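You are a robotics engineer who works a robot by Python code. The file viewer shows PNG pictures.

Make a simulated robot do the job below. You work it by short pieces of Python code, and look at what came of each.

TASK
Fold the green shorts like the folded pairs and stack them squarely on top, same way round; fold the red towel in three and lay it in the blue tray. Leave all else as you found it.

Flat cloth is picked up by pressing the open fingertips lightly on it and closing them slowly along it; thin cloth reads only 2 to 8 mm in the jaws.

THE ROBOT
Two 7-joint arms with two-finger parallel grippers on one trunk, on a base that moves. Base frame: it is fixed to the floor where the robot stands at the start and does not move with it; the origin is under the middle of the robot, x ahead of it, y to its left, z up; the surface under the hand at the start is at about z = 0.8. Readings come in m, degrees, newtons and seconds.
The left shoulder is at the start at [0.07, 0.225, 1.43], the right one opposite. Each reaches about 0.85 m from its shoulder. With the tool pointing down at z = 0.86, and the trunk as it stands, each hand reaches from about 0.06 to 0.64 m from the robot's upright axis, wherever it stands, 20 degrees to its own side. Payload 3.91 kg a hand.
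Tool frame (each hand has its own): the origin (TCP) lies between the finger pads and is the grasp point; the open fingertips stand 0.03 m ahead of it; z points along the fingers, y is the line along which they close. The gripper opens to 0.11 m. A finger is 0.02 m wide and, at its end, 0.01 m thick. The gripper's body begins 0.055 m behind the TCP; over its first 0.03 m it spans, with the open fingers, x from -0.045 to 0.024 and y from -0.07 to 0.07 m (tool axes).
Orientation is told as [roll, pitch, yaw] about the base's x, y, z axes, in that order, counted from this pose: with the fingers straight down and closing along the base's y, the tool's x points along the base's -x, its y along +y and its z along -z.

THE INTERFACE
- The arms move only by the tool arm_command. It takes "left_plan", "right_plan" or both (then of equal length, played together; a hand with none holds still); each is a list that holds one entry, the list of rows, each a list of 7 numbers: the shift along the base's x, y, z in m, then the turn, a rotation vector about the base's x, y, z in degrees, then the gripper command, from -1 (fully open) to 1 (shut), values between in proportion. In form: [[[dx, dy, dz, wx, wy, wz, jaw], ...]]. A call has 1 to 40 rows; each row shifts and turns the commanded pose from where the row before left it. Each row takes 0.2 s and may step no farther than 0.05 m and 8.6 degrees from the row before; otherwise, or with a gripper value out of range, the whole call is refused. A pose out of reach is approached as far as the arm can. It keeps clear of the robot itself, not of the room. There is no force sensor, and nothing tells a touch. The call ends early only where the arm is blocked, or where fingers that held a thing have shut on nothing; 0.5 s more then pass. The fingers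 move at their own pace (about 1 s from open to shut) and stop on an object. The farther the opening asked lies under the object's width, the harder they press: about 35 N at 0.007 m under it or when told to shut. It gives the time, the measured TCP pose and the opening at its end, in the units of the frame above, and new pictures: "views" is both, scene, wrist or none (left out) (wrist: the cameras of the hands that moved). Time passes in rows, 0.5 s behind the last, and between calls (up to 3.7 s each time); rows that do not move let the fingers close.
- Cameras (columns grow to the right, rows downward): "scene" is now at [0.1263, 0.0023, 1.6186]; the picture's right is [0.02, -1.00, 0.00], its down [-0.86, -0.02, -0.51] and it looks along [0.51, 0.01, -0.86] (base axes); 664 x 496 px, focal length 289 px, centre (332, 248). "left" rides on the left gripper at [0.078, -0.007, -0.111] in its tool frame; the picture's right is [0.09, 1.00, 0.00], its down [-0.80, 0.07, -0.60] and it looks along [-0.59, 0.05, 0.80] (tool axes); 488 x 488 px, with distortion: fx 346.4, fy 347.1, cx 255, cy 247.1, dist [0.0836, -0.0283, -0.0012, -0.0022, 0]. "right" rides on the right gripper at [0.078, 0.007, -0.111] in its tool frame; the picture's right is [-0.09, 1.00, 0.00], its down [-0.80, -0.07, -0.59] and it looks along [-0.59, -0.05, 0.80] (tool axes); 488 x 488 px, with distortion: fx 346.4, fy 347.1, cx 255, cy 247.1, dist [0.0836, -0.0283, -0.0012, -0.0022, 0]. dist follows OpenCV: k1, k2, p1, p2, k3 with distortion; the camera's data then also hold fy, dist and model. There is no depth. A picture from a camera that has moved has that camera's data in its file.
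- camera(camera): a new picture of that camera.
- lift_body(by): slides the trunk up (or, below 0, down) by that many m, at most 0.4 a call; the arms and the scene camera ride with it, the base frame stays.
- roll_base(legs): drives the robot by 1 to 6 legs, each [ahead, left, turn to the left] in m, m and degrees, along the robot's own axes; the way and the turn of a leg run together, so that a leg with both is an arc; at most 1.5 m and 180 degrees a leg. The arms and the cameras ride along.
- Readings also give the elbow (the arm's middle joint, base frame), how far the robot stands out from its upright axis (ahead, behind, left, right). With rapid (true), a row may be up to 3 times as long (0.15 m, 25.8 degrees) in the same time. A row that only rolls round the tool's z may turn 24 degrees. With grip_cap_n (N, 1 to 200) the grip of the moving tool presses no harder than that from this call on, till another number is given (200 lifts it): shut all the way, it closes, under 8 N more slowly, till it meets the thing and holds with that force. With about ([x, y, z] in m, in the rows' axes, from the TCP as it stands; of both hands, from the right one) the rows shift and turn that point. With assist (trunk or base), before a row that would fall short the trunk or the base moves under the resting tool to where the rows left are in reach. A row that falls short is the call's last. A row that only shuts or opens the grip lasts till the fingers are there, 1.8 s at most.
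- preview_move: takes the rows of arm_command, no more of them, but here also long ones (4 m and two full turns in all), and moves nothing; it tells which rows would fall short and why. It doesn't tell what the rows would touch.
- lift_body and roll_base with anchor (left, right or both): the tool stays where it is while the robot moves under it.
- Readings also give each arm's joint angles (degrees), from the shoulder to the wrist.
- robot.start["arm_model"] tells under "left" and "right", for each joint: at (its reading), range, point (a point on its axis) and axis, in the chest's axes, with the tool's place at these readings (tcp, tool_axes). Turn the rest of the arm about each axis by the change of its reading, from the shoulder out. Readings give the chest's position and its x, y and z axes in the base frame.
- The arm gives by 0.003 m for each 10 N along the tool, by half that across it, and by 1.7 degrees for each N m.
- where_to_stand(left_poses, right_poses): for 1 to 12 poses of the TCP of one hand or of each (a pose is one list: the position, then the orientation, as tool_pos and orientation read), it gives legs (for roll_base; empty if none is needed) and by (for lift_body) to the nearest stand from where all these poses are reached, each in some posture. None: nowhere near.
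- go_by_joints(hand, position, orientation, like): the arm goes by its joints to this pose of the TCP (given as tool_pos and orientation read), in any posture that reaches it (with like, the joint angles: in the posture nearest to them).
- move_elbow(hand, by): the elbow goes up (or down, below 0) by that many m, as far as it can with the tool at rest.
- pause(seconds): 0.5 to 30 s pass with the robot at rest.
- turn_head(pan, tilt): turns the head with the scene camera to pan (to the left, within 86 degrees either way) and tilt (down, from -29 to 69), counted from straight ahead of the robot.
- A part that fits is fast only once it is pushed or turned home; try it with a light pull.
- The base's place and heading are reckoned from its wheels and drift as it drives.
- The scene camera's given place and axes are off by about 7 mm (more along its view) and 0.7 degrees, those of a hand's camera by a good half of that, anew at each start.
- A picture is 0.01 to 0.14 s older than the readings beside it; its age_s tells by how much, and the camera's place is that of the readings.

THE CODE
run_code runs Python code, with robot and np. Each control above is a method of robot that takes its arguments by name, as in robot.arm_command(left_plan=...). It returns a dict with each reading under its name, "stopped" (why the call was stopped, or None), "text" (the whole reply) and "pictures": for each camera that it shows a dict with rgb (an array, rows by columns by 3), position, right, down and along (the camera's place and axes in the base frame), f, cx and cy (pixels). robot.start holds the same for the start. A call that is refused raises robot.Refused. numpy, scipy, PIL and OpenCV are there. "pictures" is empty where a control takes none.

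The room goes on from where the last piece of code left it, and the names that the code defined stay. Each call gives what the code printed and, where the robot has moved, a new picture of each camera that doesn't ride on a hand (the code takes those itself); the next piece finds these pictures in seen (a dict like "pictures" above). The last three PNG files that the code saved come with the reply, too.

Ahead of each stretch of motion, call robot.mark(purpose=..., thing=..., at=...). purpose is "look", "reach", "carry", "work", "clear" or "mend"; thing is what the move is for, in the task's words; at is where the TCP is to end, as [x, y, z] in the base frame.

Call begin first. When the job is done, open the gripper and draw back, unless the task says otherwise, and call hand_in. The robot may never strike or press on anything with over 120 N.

Request:
begin()

```text
The code runs in /workdir/runs/start0.
time_s: 0.0
left_tool_pos: [0.4255, 0.2841, 0.9442]
left_orientation: [0.0, 0.1, 0.0]
left_grip_width: 0.11
left_joint angles: [-4.4, -0.4, 8.4, 98.5, 3.9, -94.0, -12.3]
left_elbow: [0.067, 0.226, 1.13]
right_tool_pos: [0.4202, -0.1407, 0.9395]
right_orientation: [0.0, 0.1, 0.0]
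right_grip_width: 0.11
right_joint angles: [-4.3, 1.1, -13.7, 97.7, 0.4, -93.3, 13.3]
right_elbow: [0.067, -0.226, 1.13]
trunk travel left (down, up): [-0.925, 0.015]
robot x, y, heading: [-0.0016, -0.0009, 0.3]
stands out: [0.47, 0.26, 0.35, 0.28]
chest position: [0.0038, 0.0005, 1.4302]
chest axes: [[1.0, 0.0, -0.0027], [0.0, 1.0, -0.0004], [0.0027, 0.0004, 1.0]]
head pan, tilt: [1.3, 58.9]
at 0 s; pictures: scene
```

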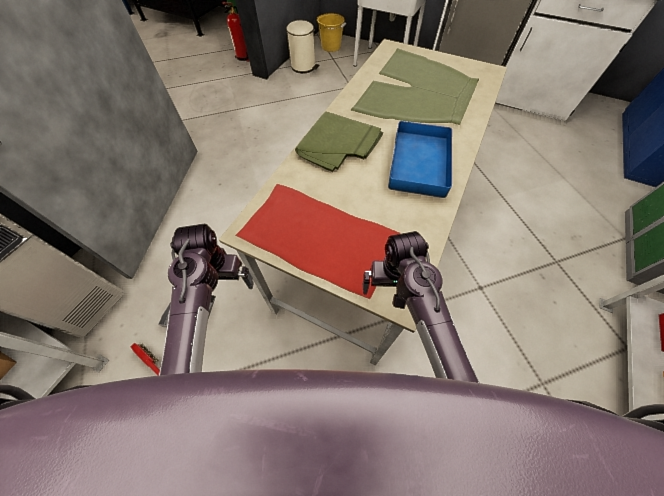

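```python
from PIL import Image
import cv2, json
print({k:(v if k not in('pictures','arm_model','text') else None) for k,v in robot.start.items()})
print(robot.start['arm_model'])
P=robot.start['pictures']
for k,v in P.items():
    print(k,{a:(b if a!='rgb' else b.shape) for a,b in v.items()})
s=P['scene']['rgb']
def save(img,name,scale=1,box=None):
    im=Image.fromarray(np.asarray(img).astype(np.uint8))
    if box: im=im.crop(box)
    if scale!=1: im=im.resize((int(im.width*scale),int(im.height*scale)),Image.BICUBIC)
    im.save(name)
save(s,'a.png',3,(200,20,540,380))
save(s,'b.png',8,(280,95,400,185))
```

```text
{'stopped': None, 'text': None, 'time_s': 0.0, 'left_tool_pos': [0.4255, 0.2841, 0.9442], 'left_orientation': [0.0, 0.1, 0.0], 'left_grip_width': 0.11, 'left_joint angles': [-4.4, -0.4, 8.4, 98.5, 3.9, -94.0, -12.3], 'left_elbow': [0.067, 0.226, 1.13], 'right_tool_pos': [0.4202, -0.1407, 0.9395], 'right_orientation': [0.0, 0.1, 0.0], 'right_grip_width': 0.11, 'right_joint angles': [-4.3, 1.1, -13.7, 97.7, 0.4, -93.3, 13.3], 'right_elbow': [0.067, -0.226, 1.13], 'trunk travel left (down, up)': [-0.925, 0.015], 'robot x, y, heading': [-0.0016, -0.0009, 0.3], 'stands out': [0.47, 0.26, 0.35, 0.28], 'chest position': [0.0038, 0.0005, 1.4302], 'chest axes': [[1.0, 0.0, -0.0027], [0.0, 1.0, -0.0004], [0.0027, 0.0004, 1.0]], 'head pan, tilt': [1.3, 58.9], 'pictures': None, 'arm_model': None}
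{'left': {'at': [-4.36, -0.41, 8.45, 98.49, 3.87, -94.03, -12.31], 'range': [[-66.0, 170.0], [-23.0, 147.0], [-147.0, 147.0], [2.0, 144.0], [-84.0, 84.0], [-115.0, 115.0], [-172.0, 172.0]], 'point': [[0.0662, 0.1545, 0.0004], [0.0662, 0.2245, 0.0005], [0.0596, 0.2239, -0.0893], [0.0639, 0.2254, -0.3002], [0.3465, 0.2674, -0.2989], [0.4196, 0.2833, -0.2933], [0.4198, 0.2833, -0.3483]], 'axis': [[0.0, -1.0, -0.0004], [0.9973, 0.0, -0.0733], [0.0733, 0.0067, 0.9973], [0.147, -0.9891, -0.0041], [-0.0731, -0.015, 0.9972], [0.2133, -0.977, 0.0009], [-0.0044, 0.0, 1.0]], 'slides': [False, False, False, False, False, False, False], 'tcp': [0.4204, 0.2833, -0.4833], 'tool_axes': [[-1.0, -0.0001, -0.0044], [-0.0001, 1.0, 0.0], [0.0044, 0.0, -1.0]]}, 'right': {'at': [-4.25, 1.08, -13.66, 97.74, 0.38, -93.31, 13.31], 'range': [[-66.0, 170.0], [-23.0, 147.0], [-147.0, 147.0], [2.0, 144.0], [-84.0, 84.0], [-115.0, 115.0], [-172.0, 172.0]], 'point': [[0.0662, -0.1555, 0.0003], [0.0662, -0.2255, 0.0003], [0.0598, -0.2272, -0.0895], [0.0641, -0.2264, -0.3004], [0.3417, -0.1587, -0.3029], [0.4145, -0.1414, -0.2983], [0.4147, -0.1414, -0.3533]], 'axis': [[0.0, -1.0, -0.0004], [-0.9974, 0.0, 0.0715], [-0.0715, -0.0185, -0.9973], [0.2369, -0.9715, 0.001], [0.0597, 0.0135, -0.9981], [0.2304, -0.9731, 0.0006], [0.0035, 0.0002, -1.0]], 'slides': [False, False, False, False, False, False, False], 'tcp': [0.4152, -0.1414, -0.4883], 'tool_axes': [[-1.0, -0.0003, -0.0035], [-0.0003, 1.0, 0.0002], [0.0035, 0.0002, -1.0]]}}
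scene {'position': array([0.1263, 0.0023, 1.6186]), 'right': array([ 2.320e-02, -9.997e-01,  3.000e-04]), 'down': array([-0.8576, -0.0201, -0.514 ]), 'along': array([ 0.5139,  0.0117, -0.8578]), 'f': 288.8, 'cx': 332.0, 'cy': 248.0, 'age_s': 0.09, 'rgb': (496, 664, 3)}
right {'position': array([ 0.3421, -0.1327,  1.0519]), 'right': array([ 8.87e-02,  9.96e-01, -4.00e-04]), 'down': array([ 0.803 , -0.0712,  0.5917]), 'along': array([ 0.5893, -0.0529, -0.8061]), 'f': 346.4, 'cx': 255.0, 'cy': 247.1, 'fy': 347.1, 'dist': array([ 0.0836, -0.0283, -0.0012, -0.0022,  0.    ]), 'model': 'radial', 'age_s': 0.077, 'rgb': (488, 488, 3)}
left {'position': array([0.3469, 0.2767, 1.0558]), 'right': array([-8.710e-02,  9.962e-01,  1.000e-04]), 'down': array([0.8026, 0.0702, 0.5924]), 'along': array([ 0.5901,  0.0516, -0.8057]), 'f': 346.4, 'cx': 255.0, 'cy': 247.1, 'fy': 347.1, 'dist': array([ 0.0836, -0.0283, -0.0012, -0.0022,  0.    ]), 'model': 'radial', 'age_s': 0.073, 'rgb': (488, 488, 3)}
at 0 s; pictures: a.png, b.png
```

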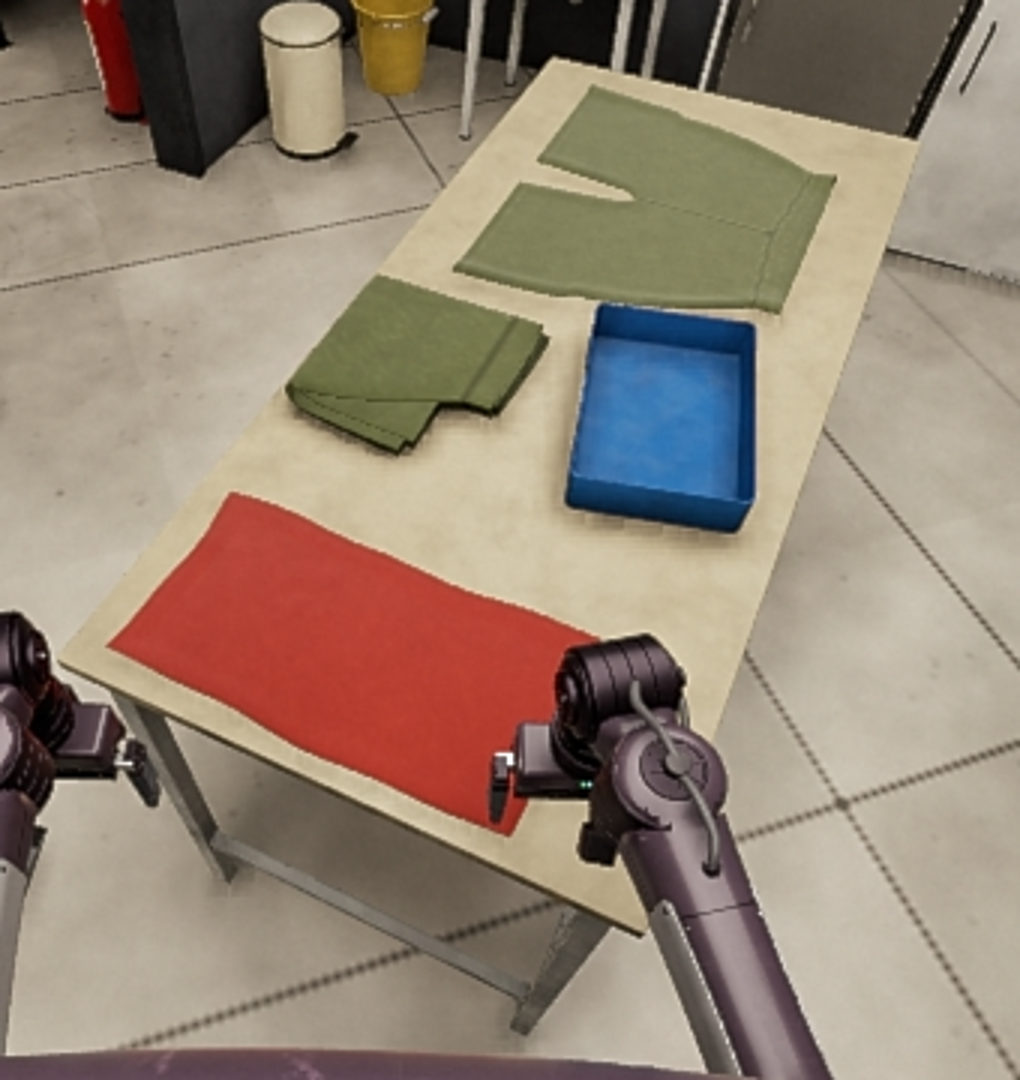

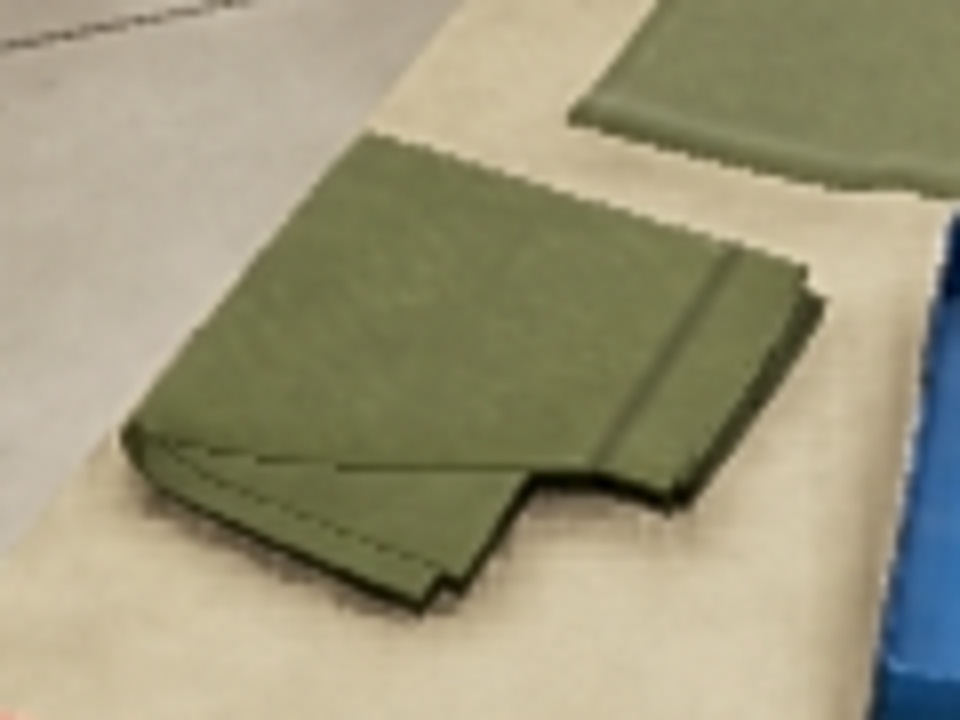

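```python
def ray(c,u,v):
    if 'dist' in c:
        K=np.array([[c['f'],0,c['cx']],[0,c.get('fy',c['f']),c['cy']],[0,0,1]])
        p=cv2.undistortPoints(np.array([[[u,v]]],float),K,np.array(c['dist']))[0,0]
        x,y=p
    else:
        x=(u-c['cx'])/c['f'];y=(v-c['cy'])/c['f']
    return np.array(c['along'])+x*np.array(c['right'])+y*np.array(c['down'])
def hit(c,u,v,z):
    d=ray(c,u,v);p=np.array(c['position']);return p+d*(z-p[2])/d[2]
def proj(c,X):
    X=np.asarray(X,float);d=X-np.array(c['position'])
    z=d@np.array(c['along']);x=d@np.array(c['right'])/z;y=d@np.array(c['down'])/z
    if 'dist' in c:
        k1,k2,p1,p2,k3=c['dist'];r2=x*x+y*y
        f=1+k1*r2+k2*r2*r2
        xd=x*f+2*p1*x*y+p2*(r2+2*x*x);yd=y*f+p1*(r2+2*y*y)+2*p2*x*y
        bad=(r2>1.5)|(z<0.01)
        x=np.where(bad,1e3,xd);y=yd
    return np.stack([c['cx']+c['f']*x,c['cy']+c.get('fy',c['f'])*y],-1)
def ortho(c,z,xr,yr,res=0.002,O=(0,0),th=0,grid=0.1,name=None):
    # frame (O,th): picture up = +x, left = +y
    xs=np.arange(xr[1],xr[0],-res);ys=np.arange(yr[1],yr[0],-res)
    X,Y=np.meshgrid(xs,ys,indexing='ij')
    ct,st=np.cos(np.radians(th)),np.sin(np.radians(th))
    W=np.stack([O[0]+ct*X-st*Y,O[1]+st*X+ct*Y,np.full_like(X,z)],-1)
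    uv=proj(c,W).astype(np.float32)
    im=cv2.remap(np.ascontiguousarray(c['rgb']),uv[...,0],uv[...,1],cv2.INTER_CUBIC)
    if grid:
        o=im.copy()
        for x in np.arange(np.ceil(xr[0]/grid)*grid,xr[1],grid):
            r=int(round((xr[1]-x)/res));cv2.line(o,(0,r),(im.shape[1],r),(255,255,255),1)
        for y in np.arange(np.ceil(yr[0]/grid)*grid,yr[1],grid):
            q=int(round((yr[1]-y)/res));cv2.line(o,(q,0),(q,im.shape[0]),(255,255,255),1)
        im=cv2.addWeighted(o,0.3,im,0.7,0)
        for x in np.arange(np.ceil(xr[0]/grid)*grid,xr[1],grid):
            r=int(round((xr[1]-x)/res));cv2.putText(im,'%.2f'%x,(2,r-2),0,0.4,(0,0,255),1)
        for y in np.arange(np.ceil(yr[0]/grid)*grid,yr[1],grid):
            q=int(round((yr[1]-y)/res));cv2.putText(im,'%.2f'%y,(q+2,12),0,0.4,(0,0,255),1)
    if name: Image.fromarray(im).save(name)
    return im
S0=P['scene']
save(np.hstack([P['left']['rgb'],P['right']['rgb']]),'a.png',1.5)
ortho(S0,0.8,(0.2,2.3),(-1.1,0.6),0.002,name='b.png')
for n,(u,v) in dict(nl=(220,240.5),nr=(414.5,331.5),fl=(384.5,39),fr=(506,66.5)).items(): print(n,hit(S0,u,v,0.8))
```

```text
nl [0.63726517 0.38992099 0.8       ]
nr [ 0.34802465 -0.22521549  0.8       ]
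fl [ 2.04526688 -0.25971797  0.8       ]
fr [ 1.75992973 -0.88274289  0.8       ]
at 0 s; pictures: a.png, b.png
```

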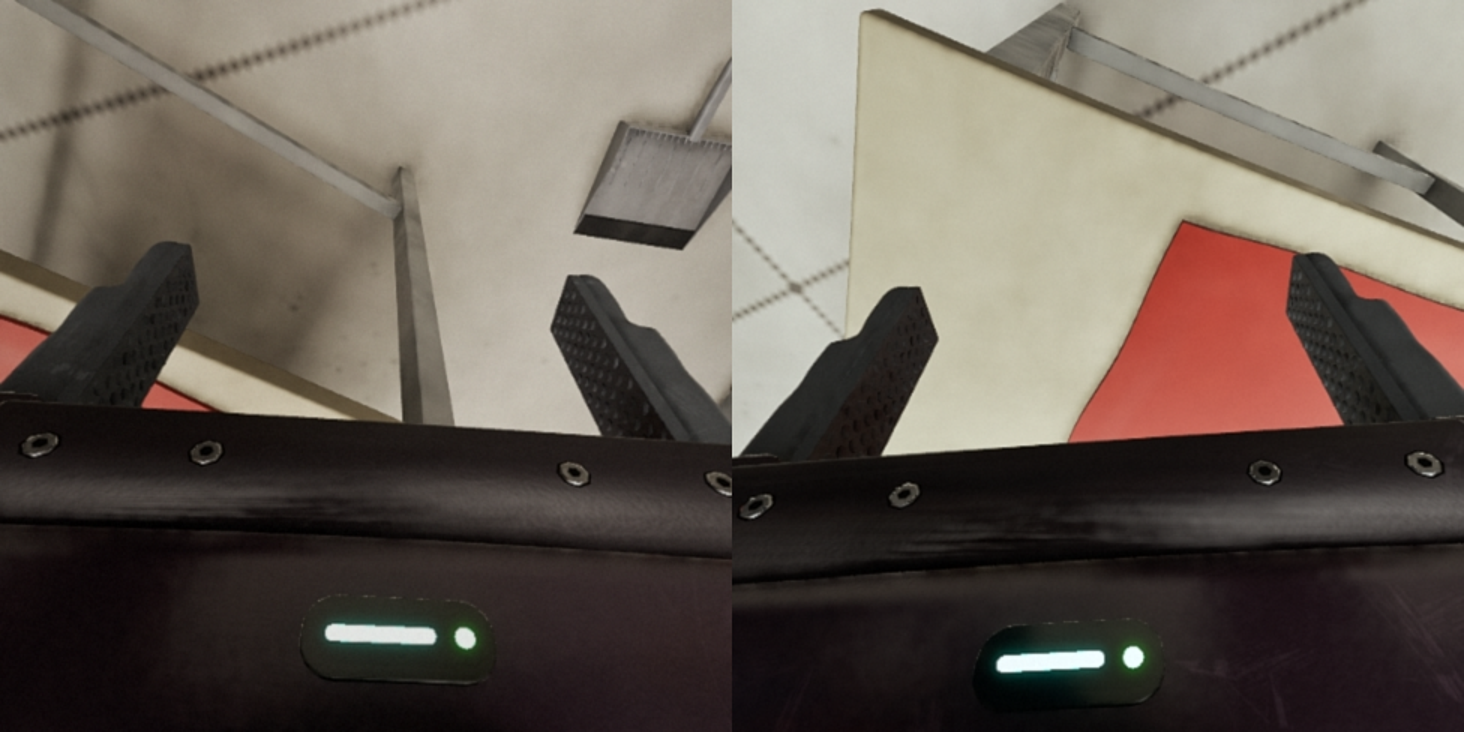

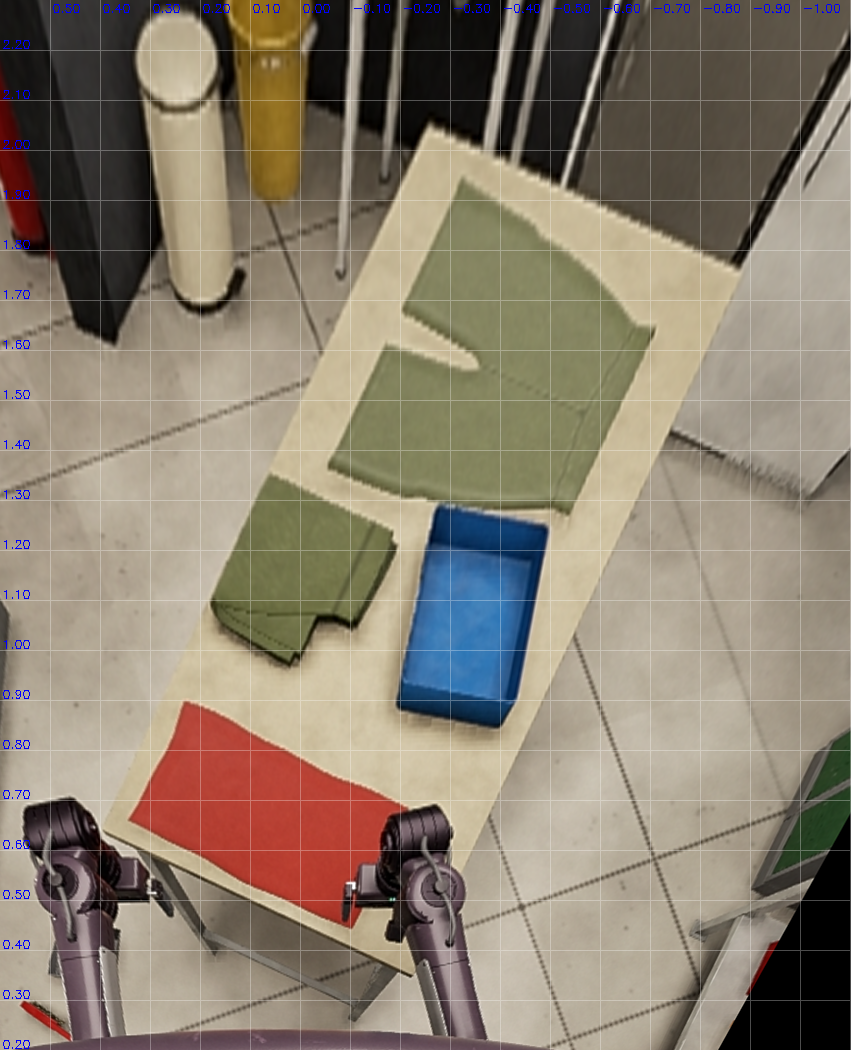

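```python
def tri(obs):
    A=np.zeros((3,3));b=np.zeros(3)
    for c,u,v in obs:
        d=ray(c,u,v);d/=np.linalg.norm(d);M=np.eye(3)-np.outer(d,d);A+=M;b+=M@np.array(c['position'])
    X=np.linalg.solve(A,b)
    return X,[np.round(proj(c,X)-[u,v],1) for c,u,v in obs]
R0=P['right']
print(tri([(S0,414.3,331.5),(R0,(862-732)/1.5,13/1.5)]))
print(tri([(S0,370,298),(R0,(1183-732)/1.5,221/1.5)]))
O=(0.348,-0.225);TH=-24.9
ortho(S0,0.8,(-0.1,1.7),(-0.15,0.85),0.0015,O=O,th=TH,name='a.png')
ortho(S0,0.82,(0.45,1.0),(0.25,0.8),0.0006,O=O,th=TH,name='b.png',grid=0.05)
```

```text
(array([ 0.34532082, -0.22309107,  0.81453014]), [array([ 0.8, -0.4]), array([ 3.8, -2.7])])
(array([ 0.44645691, -0.10592809,  0.78731474]), [array([0., 1.]), array([0.3, 4.2])])
at 0 s; pictures: a.png, b.png
```

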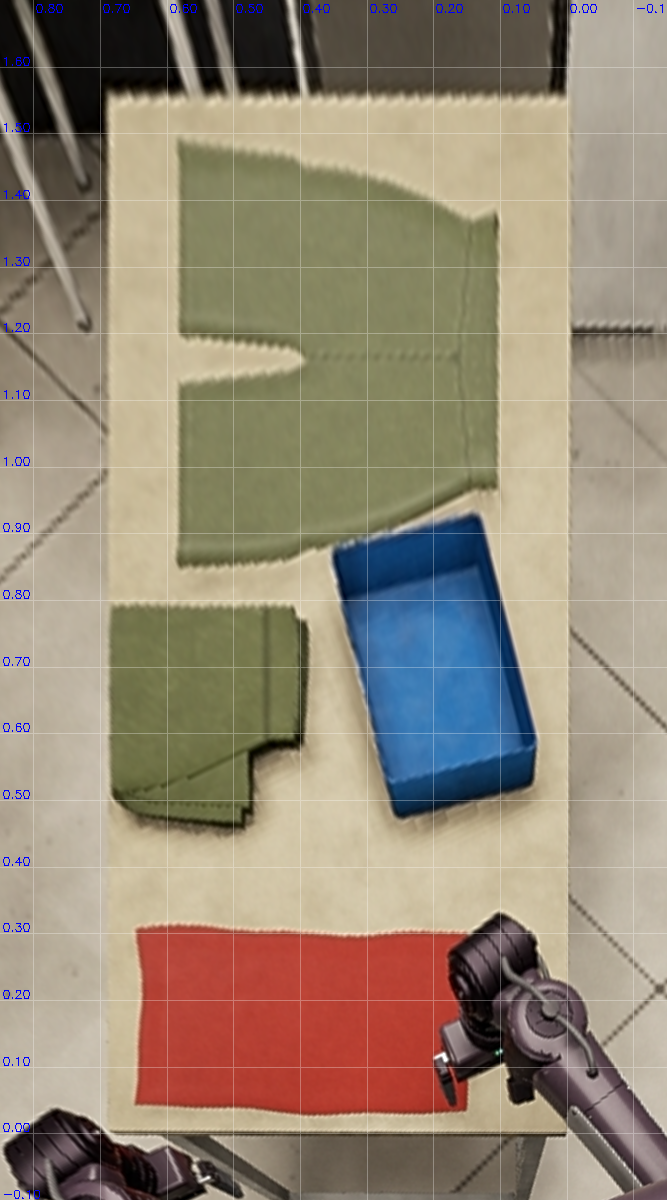

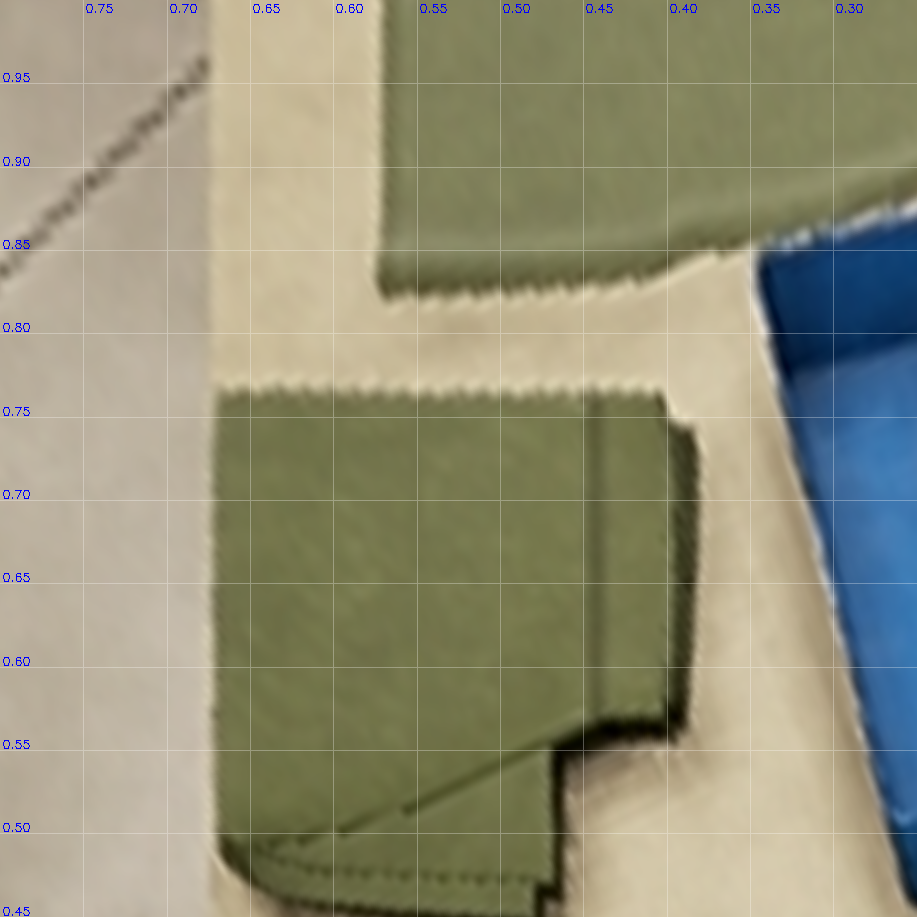

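```python
def toT(X):
    X=np.asarray(X,float);d=X[...,:2]-np.array(O);c,s=np.cos(np.radians(TH)),np.sin(np.radians(TH))
    return np.stack([d[...,0]*c+d[...,1]*s,-d[...,0]*s+d[...,1]*c],-1)
def toB(u,v,z=None):
    c,s=np.cos(np.radians(TH)),np.sin(np.radians(TH))
    p=[O[0]+c*u-s*v,O[1]+s*u+c*v]
    return np.array(p if z is None else p+[z])
im=ortho(S0,0.0,(-1.2,2.8),(-1.6,2.6),0.004,O=O,th=TH,grid=0.2)
def px(u,v): return (int((2.6-v)/0.004),int((2.8-u)/0.004))
cv2.rectangle(im,px(0,0),px(1.55,0.69),(255,255,0),1)
r=toT([0,0]);cv2.circle(im,px(*r),int(0.3/0.004),(0,255,0),1)
Image.fromarray(im).save('a.png')
save(S0['rgb'],'b.png',3,(0,100,330,420))
L0=P['left']
for n,(u,v) in dict(a=(575/1.5,232/1.5),b=(683/1.5,249/1.5),c=(622/1.5,122/1.5),leg=(405/1.5,168/1.5)).items(): print(n,toT(hit(L0,u,v,0.0)))
for n,(u,v) in dict(p1=(197,152),p2=(131,277),brush=(133,345),brush2=(160,372),pan=(160,322),ac=(124,291),ac2=(88,340),leg=(275,313),leg2=(374,364)).items(): print(n,toT(hit(S0,u,v,0.0)))
```

```text
a [-0.04939536  1.01145336]
b [-0.13020482  1.23336824]
c [-0.24545025  0.94146206]
leg [0.01634018 0.63679868]
p1 [0.90552735 1.93235998]
p2 [-0.1609337  1.5598404]
brush [-0.45659484  1.23990864]
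brush2 [-0.49541901  1.01067695]
pan [-0.29541805  1.19881074]
ac [-0.24771     1.52705801]
ac2 [-0.54596355  1.48148002]
leg [0.03706023 0.64261236]
leg2 [0.03238485 0.02792379]
at 0 s; pictures: a.png, b.png
```

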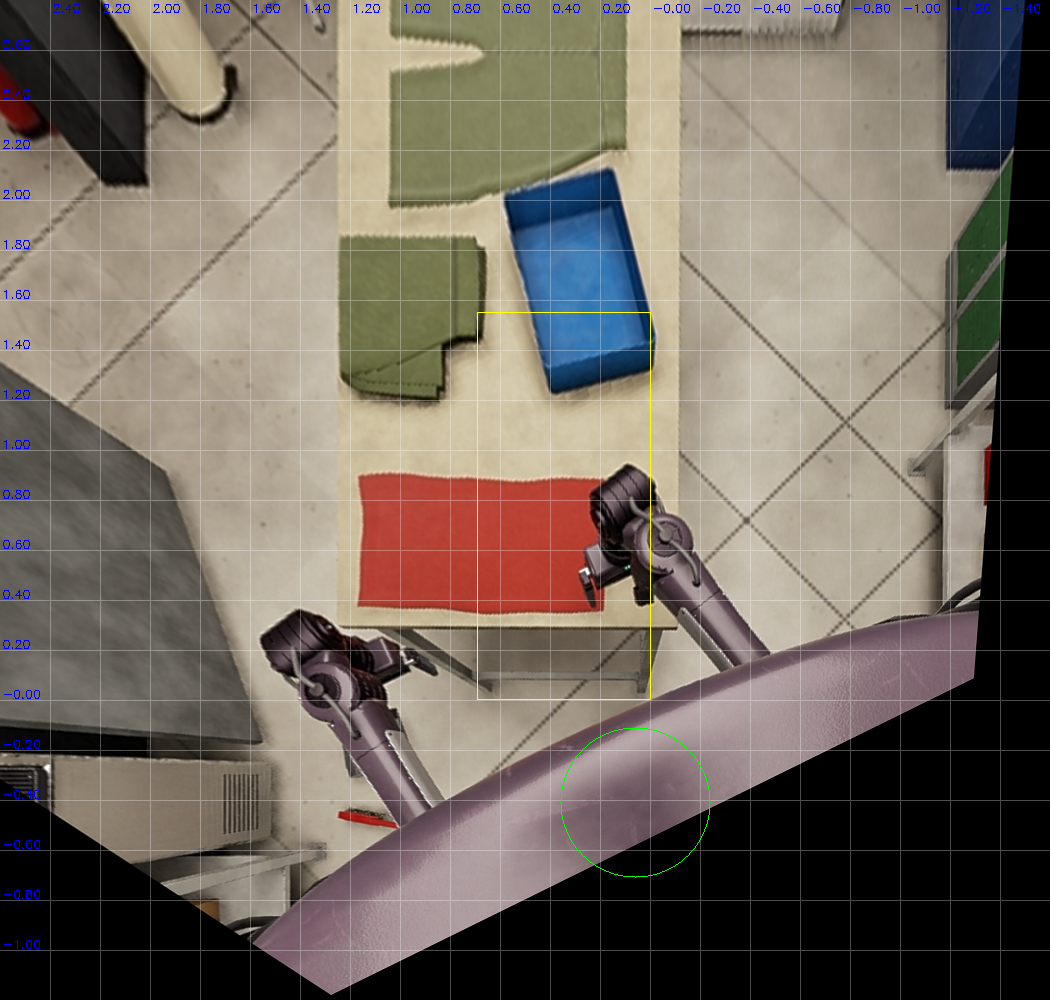

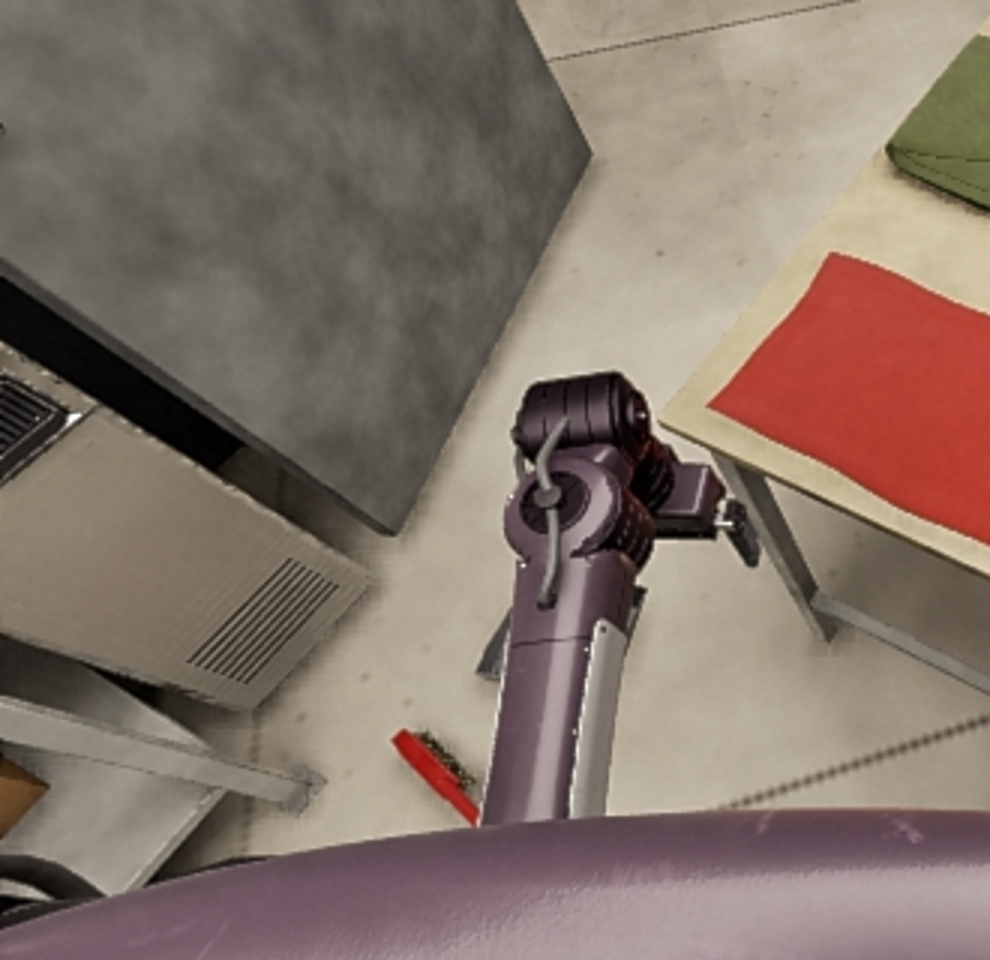

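```python
def pose(u,v,z,r,p,y): return list(map(float,toB(u,v,z)))+[r,p,y]
yawL=TH-90
for poses in [dict(left_poses=[pose(1.37,0.13,0.83,0,0,yawL)]),
              dict(left_poses=[pose(0.76,0.66,0.86,0,0,yawL)],right_poses=[pose(0.48,0.66,0.86,0,0,yawL)]),
              dict(left_poses=[pose(0.76,0.66,0.86,0,0,yawL+180)]),
              dict(left_poses=[pose(0.76,0.35,0.86,0,0,TH)])]:
    try:
        r=robot.where_to_stand(**poses);print(r)
    except Exception as e: print(e)
r=robot.preview_move(left_plan=[[[0.25,0,-0.11,0,0,0,-1]]]);print(r)
```

```text
{'stopped': None, 'text': 'legs: [[1.125, -0.9, 0.0]]\nby: -0.2', 'legs': [[1.125, -0.9, 0.0]], 'by': -0.2, 'pictures': {}}
{'stopped': None, 'text': 'legs: [[1.05, 0.3, 0.0], [0.0, 0.0, -60.0]]\nby: 0.0', 'legs': [[1.05, 0.3, 0.0], [0.0, 0.0, -60.0]], 'by': 0.0, 'pictures': {}}
{'stopped': None, 'text': 'legs: [[0.975, 0.375, 0.0], [0.0, 0.0, -30.0]]\nby: -0.4', 'legs': [[0.975, 0.375, 0.0], [0.0, 0.0, -30.0]], 'by': -0.4, 'pictures': {}}
{'stopped': None, 'text': 'legs: [[0.675, -0.675, 0.0]]\nby: -0.2', 'legs': [[0.675, -0.675, 0.0]], 'by': -0.2, 'pictures': {}}
{'stopped': None, 'text': 'left hand would fall short: row 1 (row 1: the arm is stretched; short by 0.071 m and 0.0 degrees; the last pose is in reach with the trunk moved by -0.15 m; with assist the robot looks for a place from which the rows are in reach)', 'left hand would fall short': 'row 1 (row 1: the arm is stretched; short by 0.071 m and 0.0 degrees; the last pose is in reach with the trunk moved by -0.15 m; with assist the robot looks for a place from which the rows are in reach)', 'pictures': {}}
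at 0 s; pictures: scene
```

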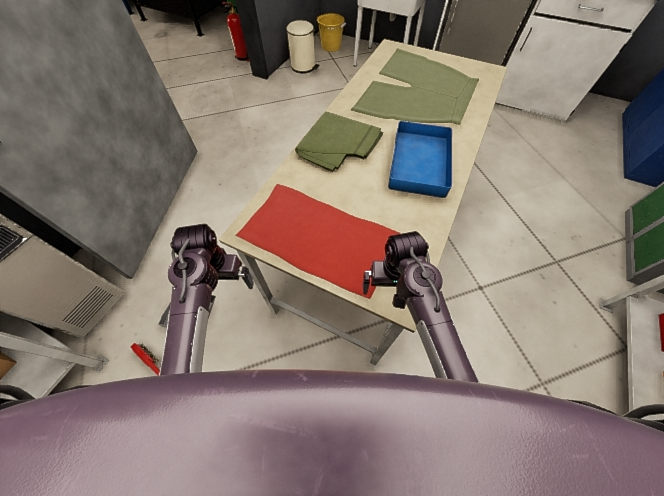

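```python
from scipy.spatial.transform import Rotation as Rot
from scipy.optimize import least_squares
AM=robot.start['arm_model']
def fk(hand,q,full=False):
    m=AM[hand];R=np.eye(3);t=np.zeros(3);pts=[]
    for i in range(7):
        a=np.array(m['axis'][i]);a/=np.linalg.norm(a);p=np.array(m['point'][i])
        pts.append(R@p+t)
        Ri=Rot.from_rotvec(a*np.radians(q[i]-m['at'][i])).as_matrix()
        t=R@(p-Ri@p)+t;R=R@Ri
    P_=R@np.array(m['tcp'])+t;Rt=R@np.array(m['tool_axes']).T
    return (P_,Rt,pts) if full else (P_,Rt)
R00=np.diag([-1.,1,-1])
def ori2R(o): return Rot.from_euler('xyz',o,degrees=True).as_matrix()@R00
def R2ori(R): return Rot.from_matrix(R@R00.T).as_euler('xyz',degrees=True)
def ik(hand,p,R,q0=None,w=0.0003):
    m=AM[hand];rg=np.array(m['range']);q0=np.array(m['at'] if q0 is None else q0,float)
    def f(q):
        P_,Rt=fk(hand,q);return np.r_[P_-p,0.3*Rot.from_matrix(Rt@R.T).as_rotvec(),w*np.radians(q-q0)]
    s=least_squares(f,np.clip(q0,rg[:,0]+3,rg[:,1]-3),bounds=(rg[:,0]+2,rg[:,1]-2),x_scale=50)
    return s.x,np.linalg.norm(s.fun[:6])
def stand(**poses):
    r=robot.where_to_stand(**poses)
    if r['legs'] is None: print(None);return
    x,y,h=-0.0016,-0.0009,0.3
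    for a,l,t in r['legs']:
        c,s=np.cos(np.radians(h)),np.sin(np.radians(h));x+=a*c-l*s;y+=a*s+l*c;h+=t
    print(r['legs'],r['by'],'table frame',np.round(toT([x,y]),3),round(h-TH,1))
stand(left_poses=[pose(1.35,0.13,0.83,0,0,yawL),pose(0.98,0.13,0.83,0,0,yawL)],right_poses=[pose(1.46,0.56,0.83,0,0,yawL),pose(0.87,0.56,0.83,0,0,yawL)])
stand(right_poses=[pose(1.35,0.13,0.83,0,0,yawL),pose(0.98,0.13,0.83,0,0,yawL)],left_poses=[pose(1.46,0.56,0.83,0,0,yawL),pose(0.87,0.56,0.83,0,0,yawL)])
stand(left_poses=[pose(0.28,0.17,0.83,0,0,yawL),pose(0.28,0.63,0.83,0,0,yawL)],right_poses=[pose(0.05,0.17,0.83,0,0,yawL),pose(0.05,0.63,0.83,0,0,yawL)])
stand(left_poses=[pose(1.15,0.38,0.83,0,0,yawL),pose(0.75,0.66,0.86,0,0,yawL)],right_poses=[pose(0.9,0.38,0.83,0,0,yawL),pose(0.5,0.66,0.86,0,0,yawL)])
```

```text
None
None
None
None
at 0 s; pictures: scene
```

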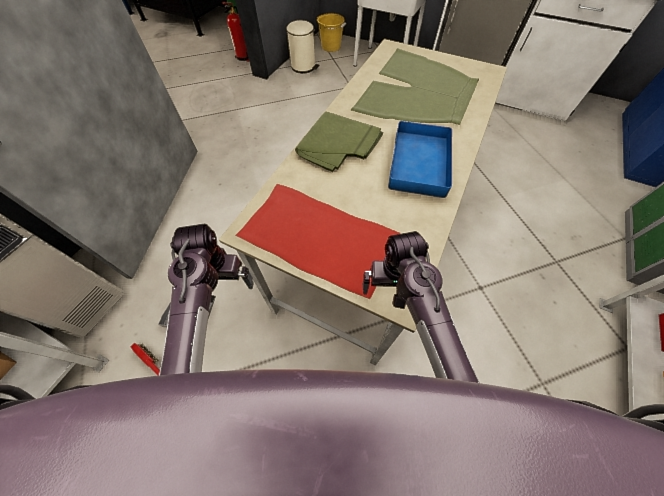

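```python
import time
yawR=TH+90
for v in (0.3,0.45,0.55,0.6,0.67):
    t=time.time();print(v,end=' ')
    stand(left_poses=[pose(0.45,v,0.84,0,0,yawR)],right_poses=[pose(0.85,v,0.84,0,0,yawR)])
for u in (0.3,0.45,0.55):
    print(u,end=' ')
    stand(left_poses=[pose(u,0.55,0.84,0,0,TH)],right_poses=[pose(u,0.15,0.84,0,0,TH)])
```

```text
0.3 [[0.675, -0.675, 0.0], [0.0, 0.0, 60.0]] -0.4 table frame [ 0.487 -0.267] 85.2
0.45 [[1.2, 0.375, 0.0], [0.0, 0.0, 60.0]] -0.2 table frame [0.515 0.906] 85.2
0.55 [[1.2, 0.375, 0.0], [0.0, 0.0, 60.0]] -0.1 table frame [0.515 0.906] 85.2
0.6 [[1.2, 0.375, 0.0], [0.0, 0.0, 60.0]] -0.1 table frame [0.515 0.906] 85.2
0.67 [[1.2, 0.375, 0.0], [0.0, 0.0, 30.0]] -0.1 table frame [0.515 0.906] 55.2
0.3 [[0.225, 0.15, 0.0], [0.0, 0.0, -15.0]] -0.4 table frame [-0.272  0.288] 10.2
0.45 [[0.975, 0.375, 0.0], [0.0, 0.0, -60.0]] -0.4 table frame [0.311 0.811] -34.8
0.55 [[0.975, 0.375, 0.0], [0.0, 0.0, -60.0]] -0.4 table frame [0.311 0.811] -34.8
at 0 s; pictures: scene
```

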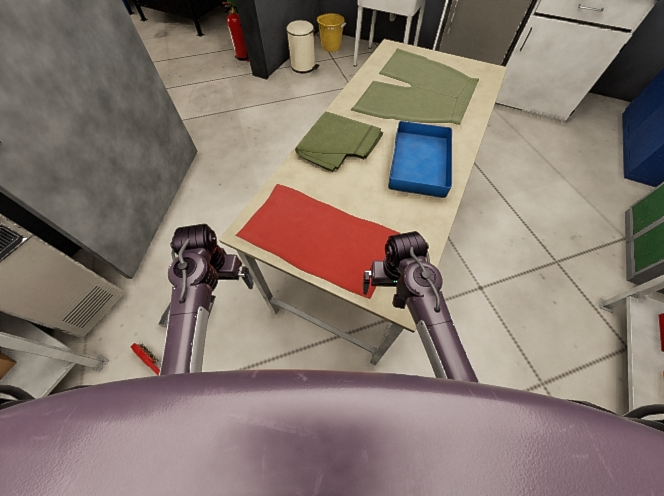

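```python
robot.mark(purpose="look",thing="the way round the table to the green shorts",at=[0.42,-0.14,0.94])
r=robot.turn_head(pan=-60,tilt=55)
S1=r['pictures']['scene'];print(r['text'])
def floormap(c,name,ur=(-1.4,3.0),vr=(-1.8,2.4),rob=None):
    im=ortho(c,0.0,ur,vr,0.004,O=O,th=TH,grid=0.2)
    px=lambda u,v:(int((vr[1]-v)/0.004),int((ur[1]-u)/0.004))
    cv2.rectangle(im,px(0,0),px(1.55,0.69),(255,255,0),1)
    if rob is not None: cv2.circle(im,px(*toT(rob[:2])),int(0.3/0.004),(0,255,0),1)
    Image.fromarray(im).save(name)
floormap(S1,'a.png',rob=r['robot x, y, heading'])
```

```text
time_s: 1.7
left_tool_pos: [0.4255, 0.2843, 0.9444]
left_orientation: [-0.1, 0.1, 0.0]
left_grip_width: 0.11
left_joint angles: [-4.3, -0.4, 8.5, 98.5, 3.8, -94.1, -12.4]
left_elbow: [0.067, 0.226, 1.13]
right_tool_pos: [0.4205, -0.1407, 0.9393]
right_orientation: [-0.1, 0.2, 0.0]
right_grip_width: 0.11
right_joint angles: [-4.2, 1.1, -13.7, 97.6, 0.4, -93.3, 13.3]
right_elbow: [0.068, -0.226, 1.13]
trunk travel left (down, up): [-0.925, 0.015]
robot x, y, heading: [-0.0016, -0.0009, 0.3]
stands out: [0.47, 0.26, 0.36, 0.28]
chest position: [0.0038, 0.0005, 1.4302]
chest axes: [[1.0, 0.0, -0.0027], [0.0, 1.0, -0.0003], [0.0027, 0.0003, 1.0]]
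head pan, tilt: [-60.0, 55.0]
at 2 s; pictures: scene, a.png
```

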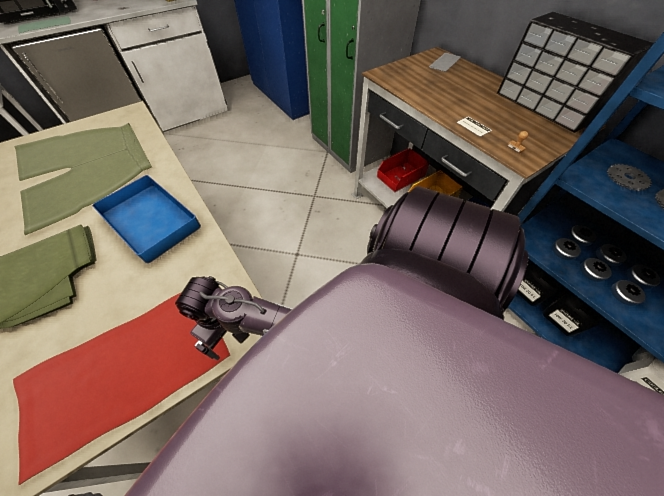

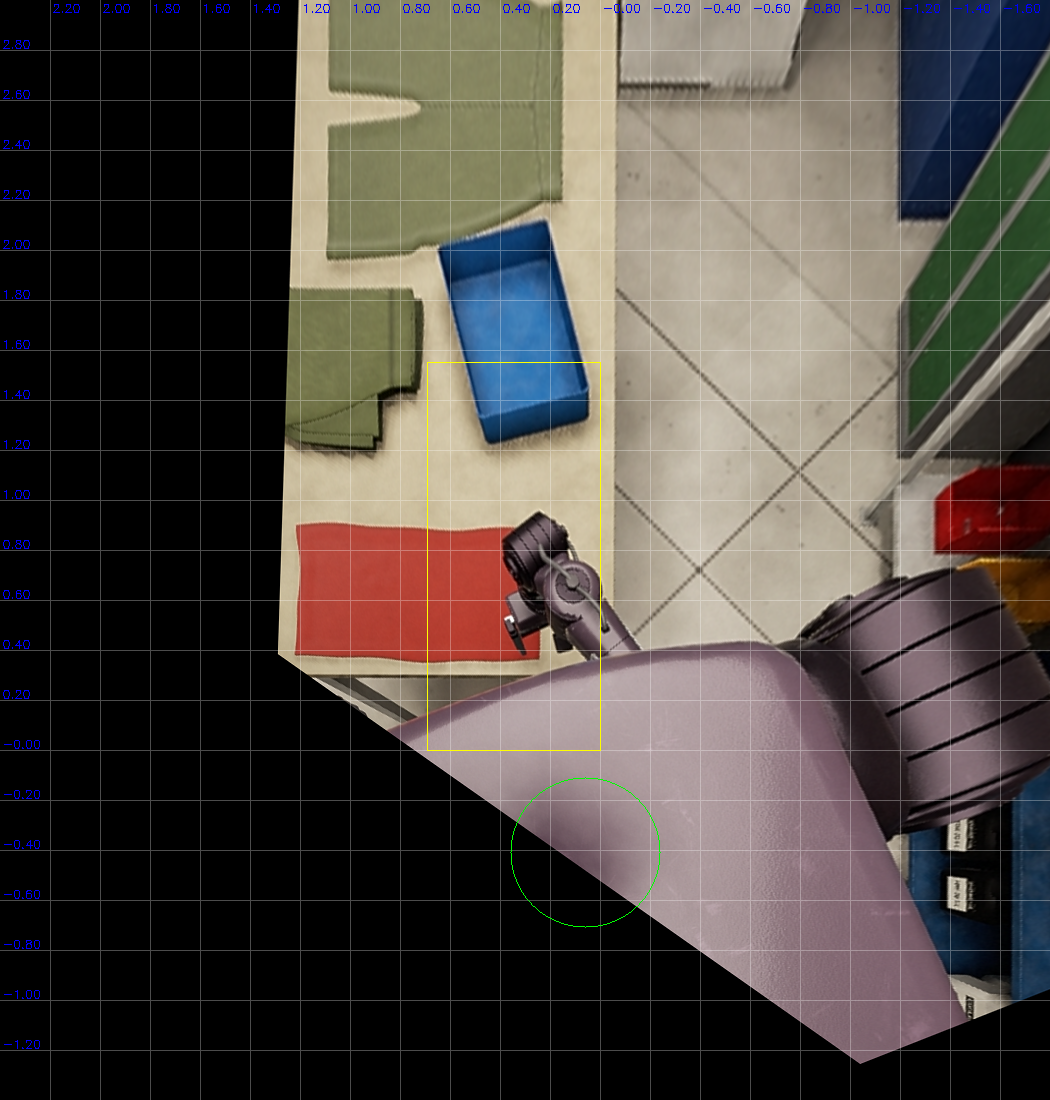

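```python
robot.mark(purpose="reach",thing="green shorts",at=list(map(float,toB(1.37,0.15,0.95))))
robot.turn_head(pan=0,tilt=57)
r=robot.roll_base(legs=[[0,0,-75]])
S2=r['pictures']['scene'];print(r['text'])
floormap(S2,'a.png',rob=r['robot x, y, heading'])
```

```text
time_s: 6.9
left_tool_pos: [0.388, -0.3335, 0.9445]
left_orientation: [0.0, 0.1, -74.4]
left_grip_width: 0.11
left_joint angles: [-4.3, -0.4, 8.5, 98.5, 3.9, -94.2, -12.3]
left_elbow: [0.236, -0.004, 1.13]
right_tool_pos: [-0.0228, -0.4428, 0.9393]
right_orientation: [0.0, 0.2, -74.4]
right_grip_width: 0.11
right_joint angles: [-4.2, 1.0, -13.6, 97.7, 0.4, -93.3, 13.3]
right_elbow: [-0.199, -0.126, 1.13]
trunk travel left (down, up): [-0.925, 0.015]
robot x, y, heading: [-0.0001, -0.0033, -74.5]
stands out: [0.47, 0.26, 0.35, 0.28]
chest position: [0.0012, -0.0037, 1.4302]
chest axes: [[0.2686, -0.9632, -0.0027], [0.9632, 0.2686, 0.0], [0.0007, -0.0026, 1.0]]
head pan, tilt: [0.0, 57.1]
at 7 s; pictures: scene, a.png
```

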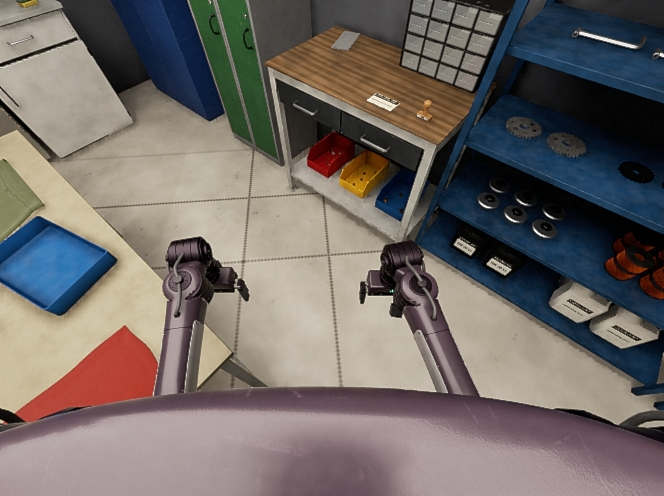

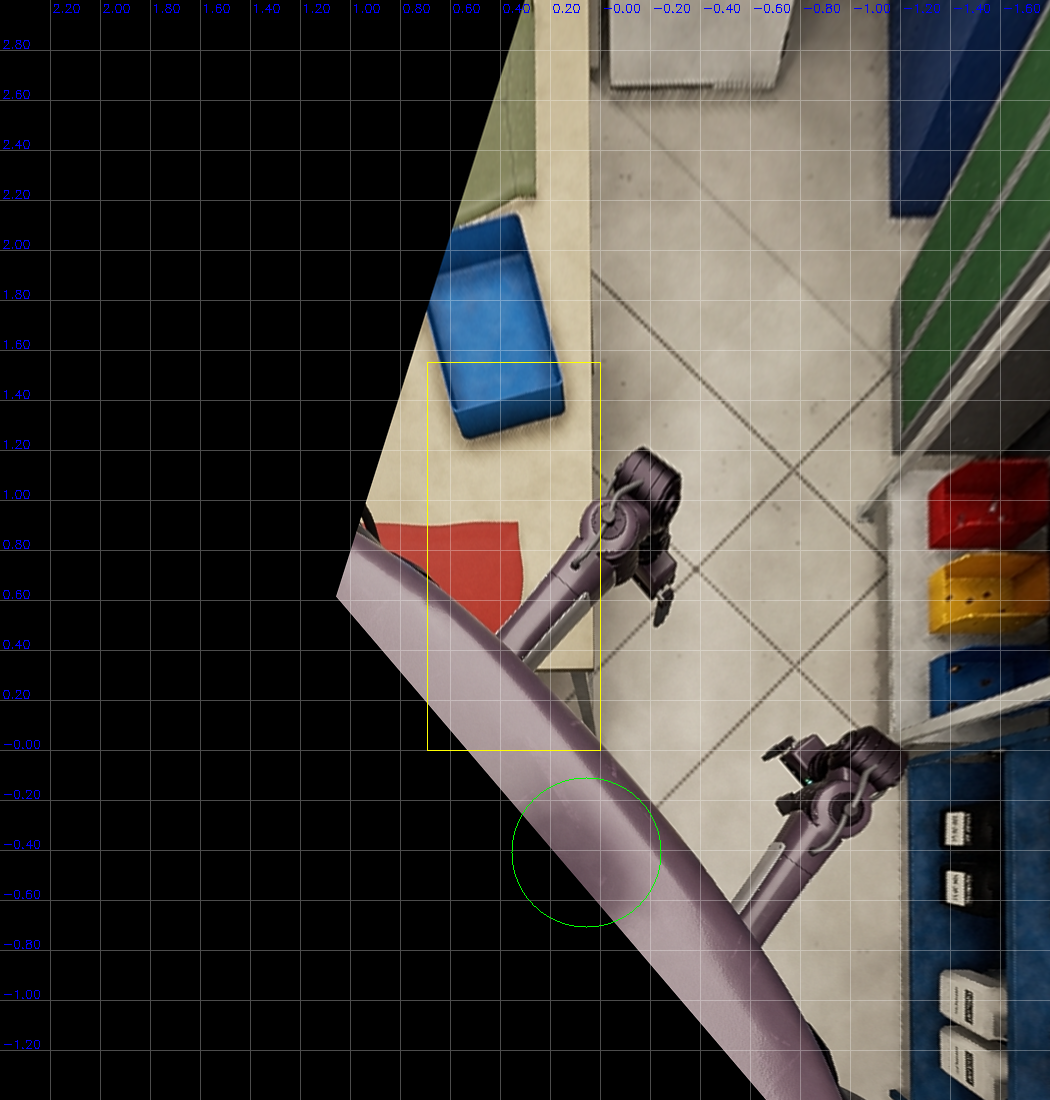

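```python
def rob(r):
    x,y,h=r['robot x, y, heading'];return np.r_[toT([x,y]),h-TH]
r=robot.roll_base(legs=[[0.19,-0.13,0],[0.65,-0.05,49.6],[0.6,0,0]])
S3=r['pictures']['scene'];print(r['stopped'],r['time_s'],rob(r))
floormap(S3,'a.png',ur=(0,3.6),rob=r['robot x, y, heading'])
```

```text
None 16.6 [ 0.752399   -0.47397157 -0.3       ]
at 17 s; pictures: scene, a.png
```

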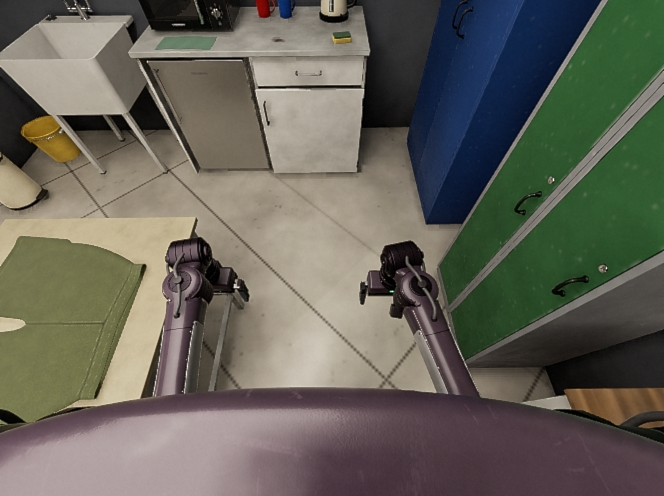

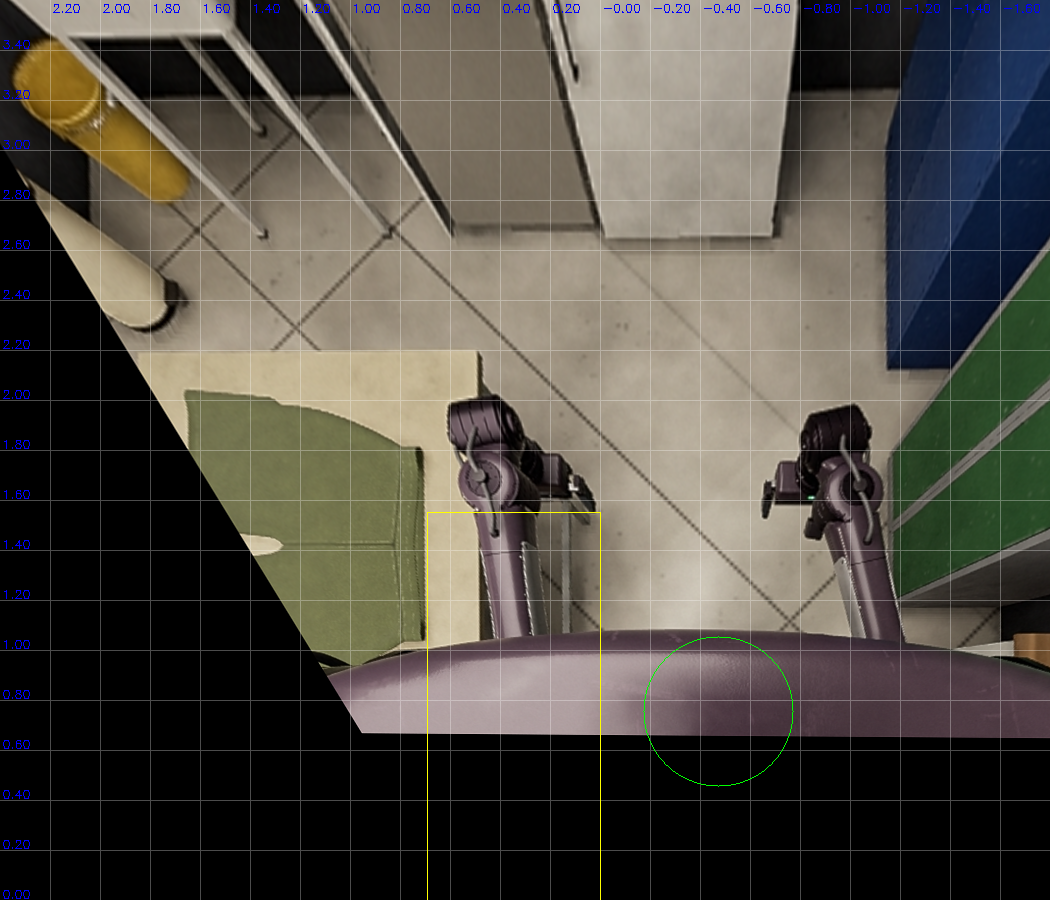

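```python
r=robot.roll_base(legs=[[0.79,0,0],[0.785,0,90],[0.45,0,0]])
S4=r['pictures']['scene'];print(r['stopped'],r['time_s'],rob(r))
floormap(S4,'a.png',ur=(-0.4,3.2),vr=(-0.4,3.0),rob=r['robot x, y, heading'])
```

```text
None 29.4 [ 2.04522671  0.45765551 88.4       ]
at 29 s; pictures: scene, a.png
```

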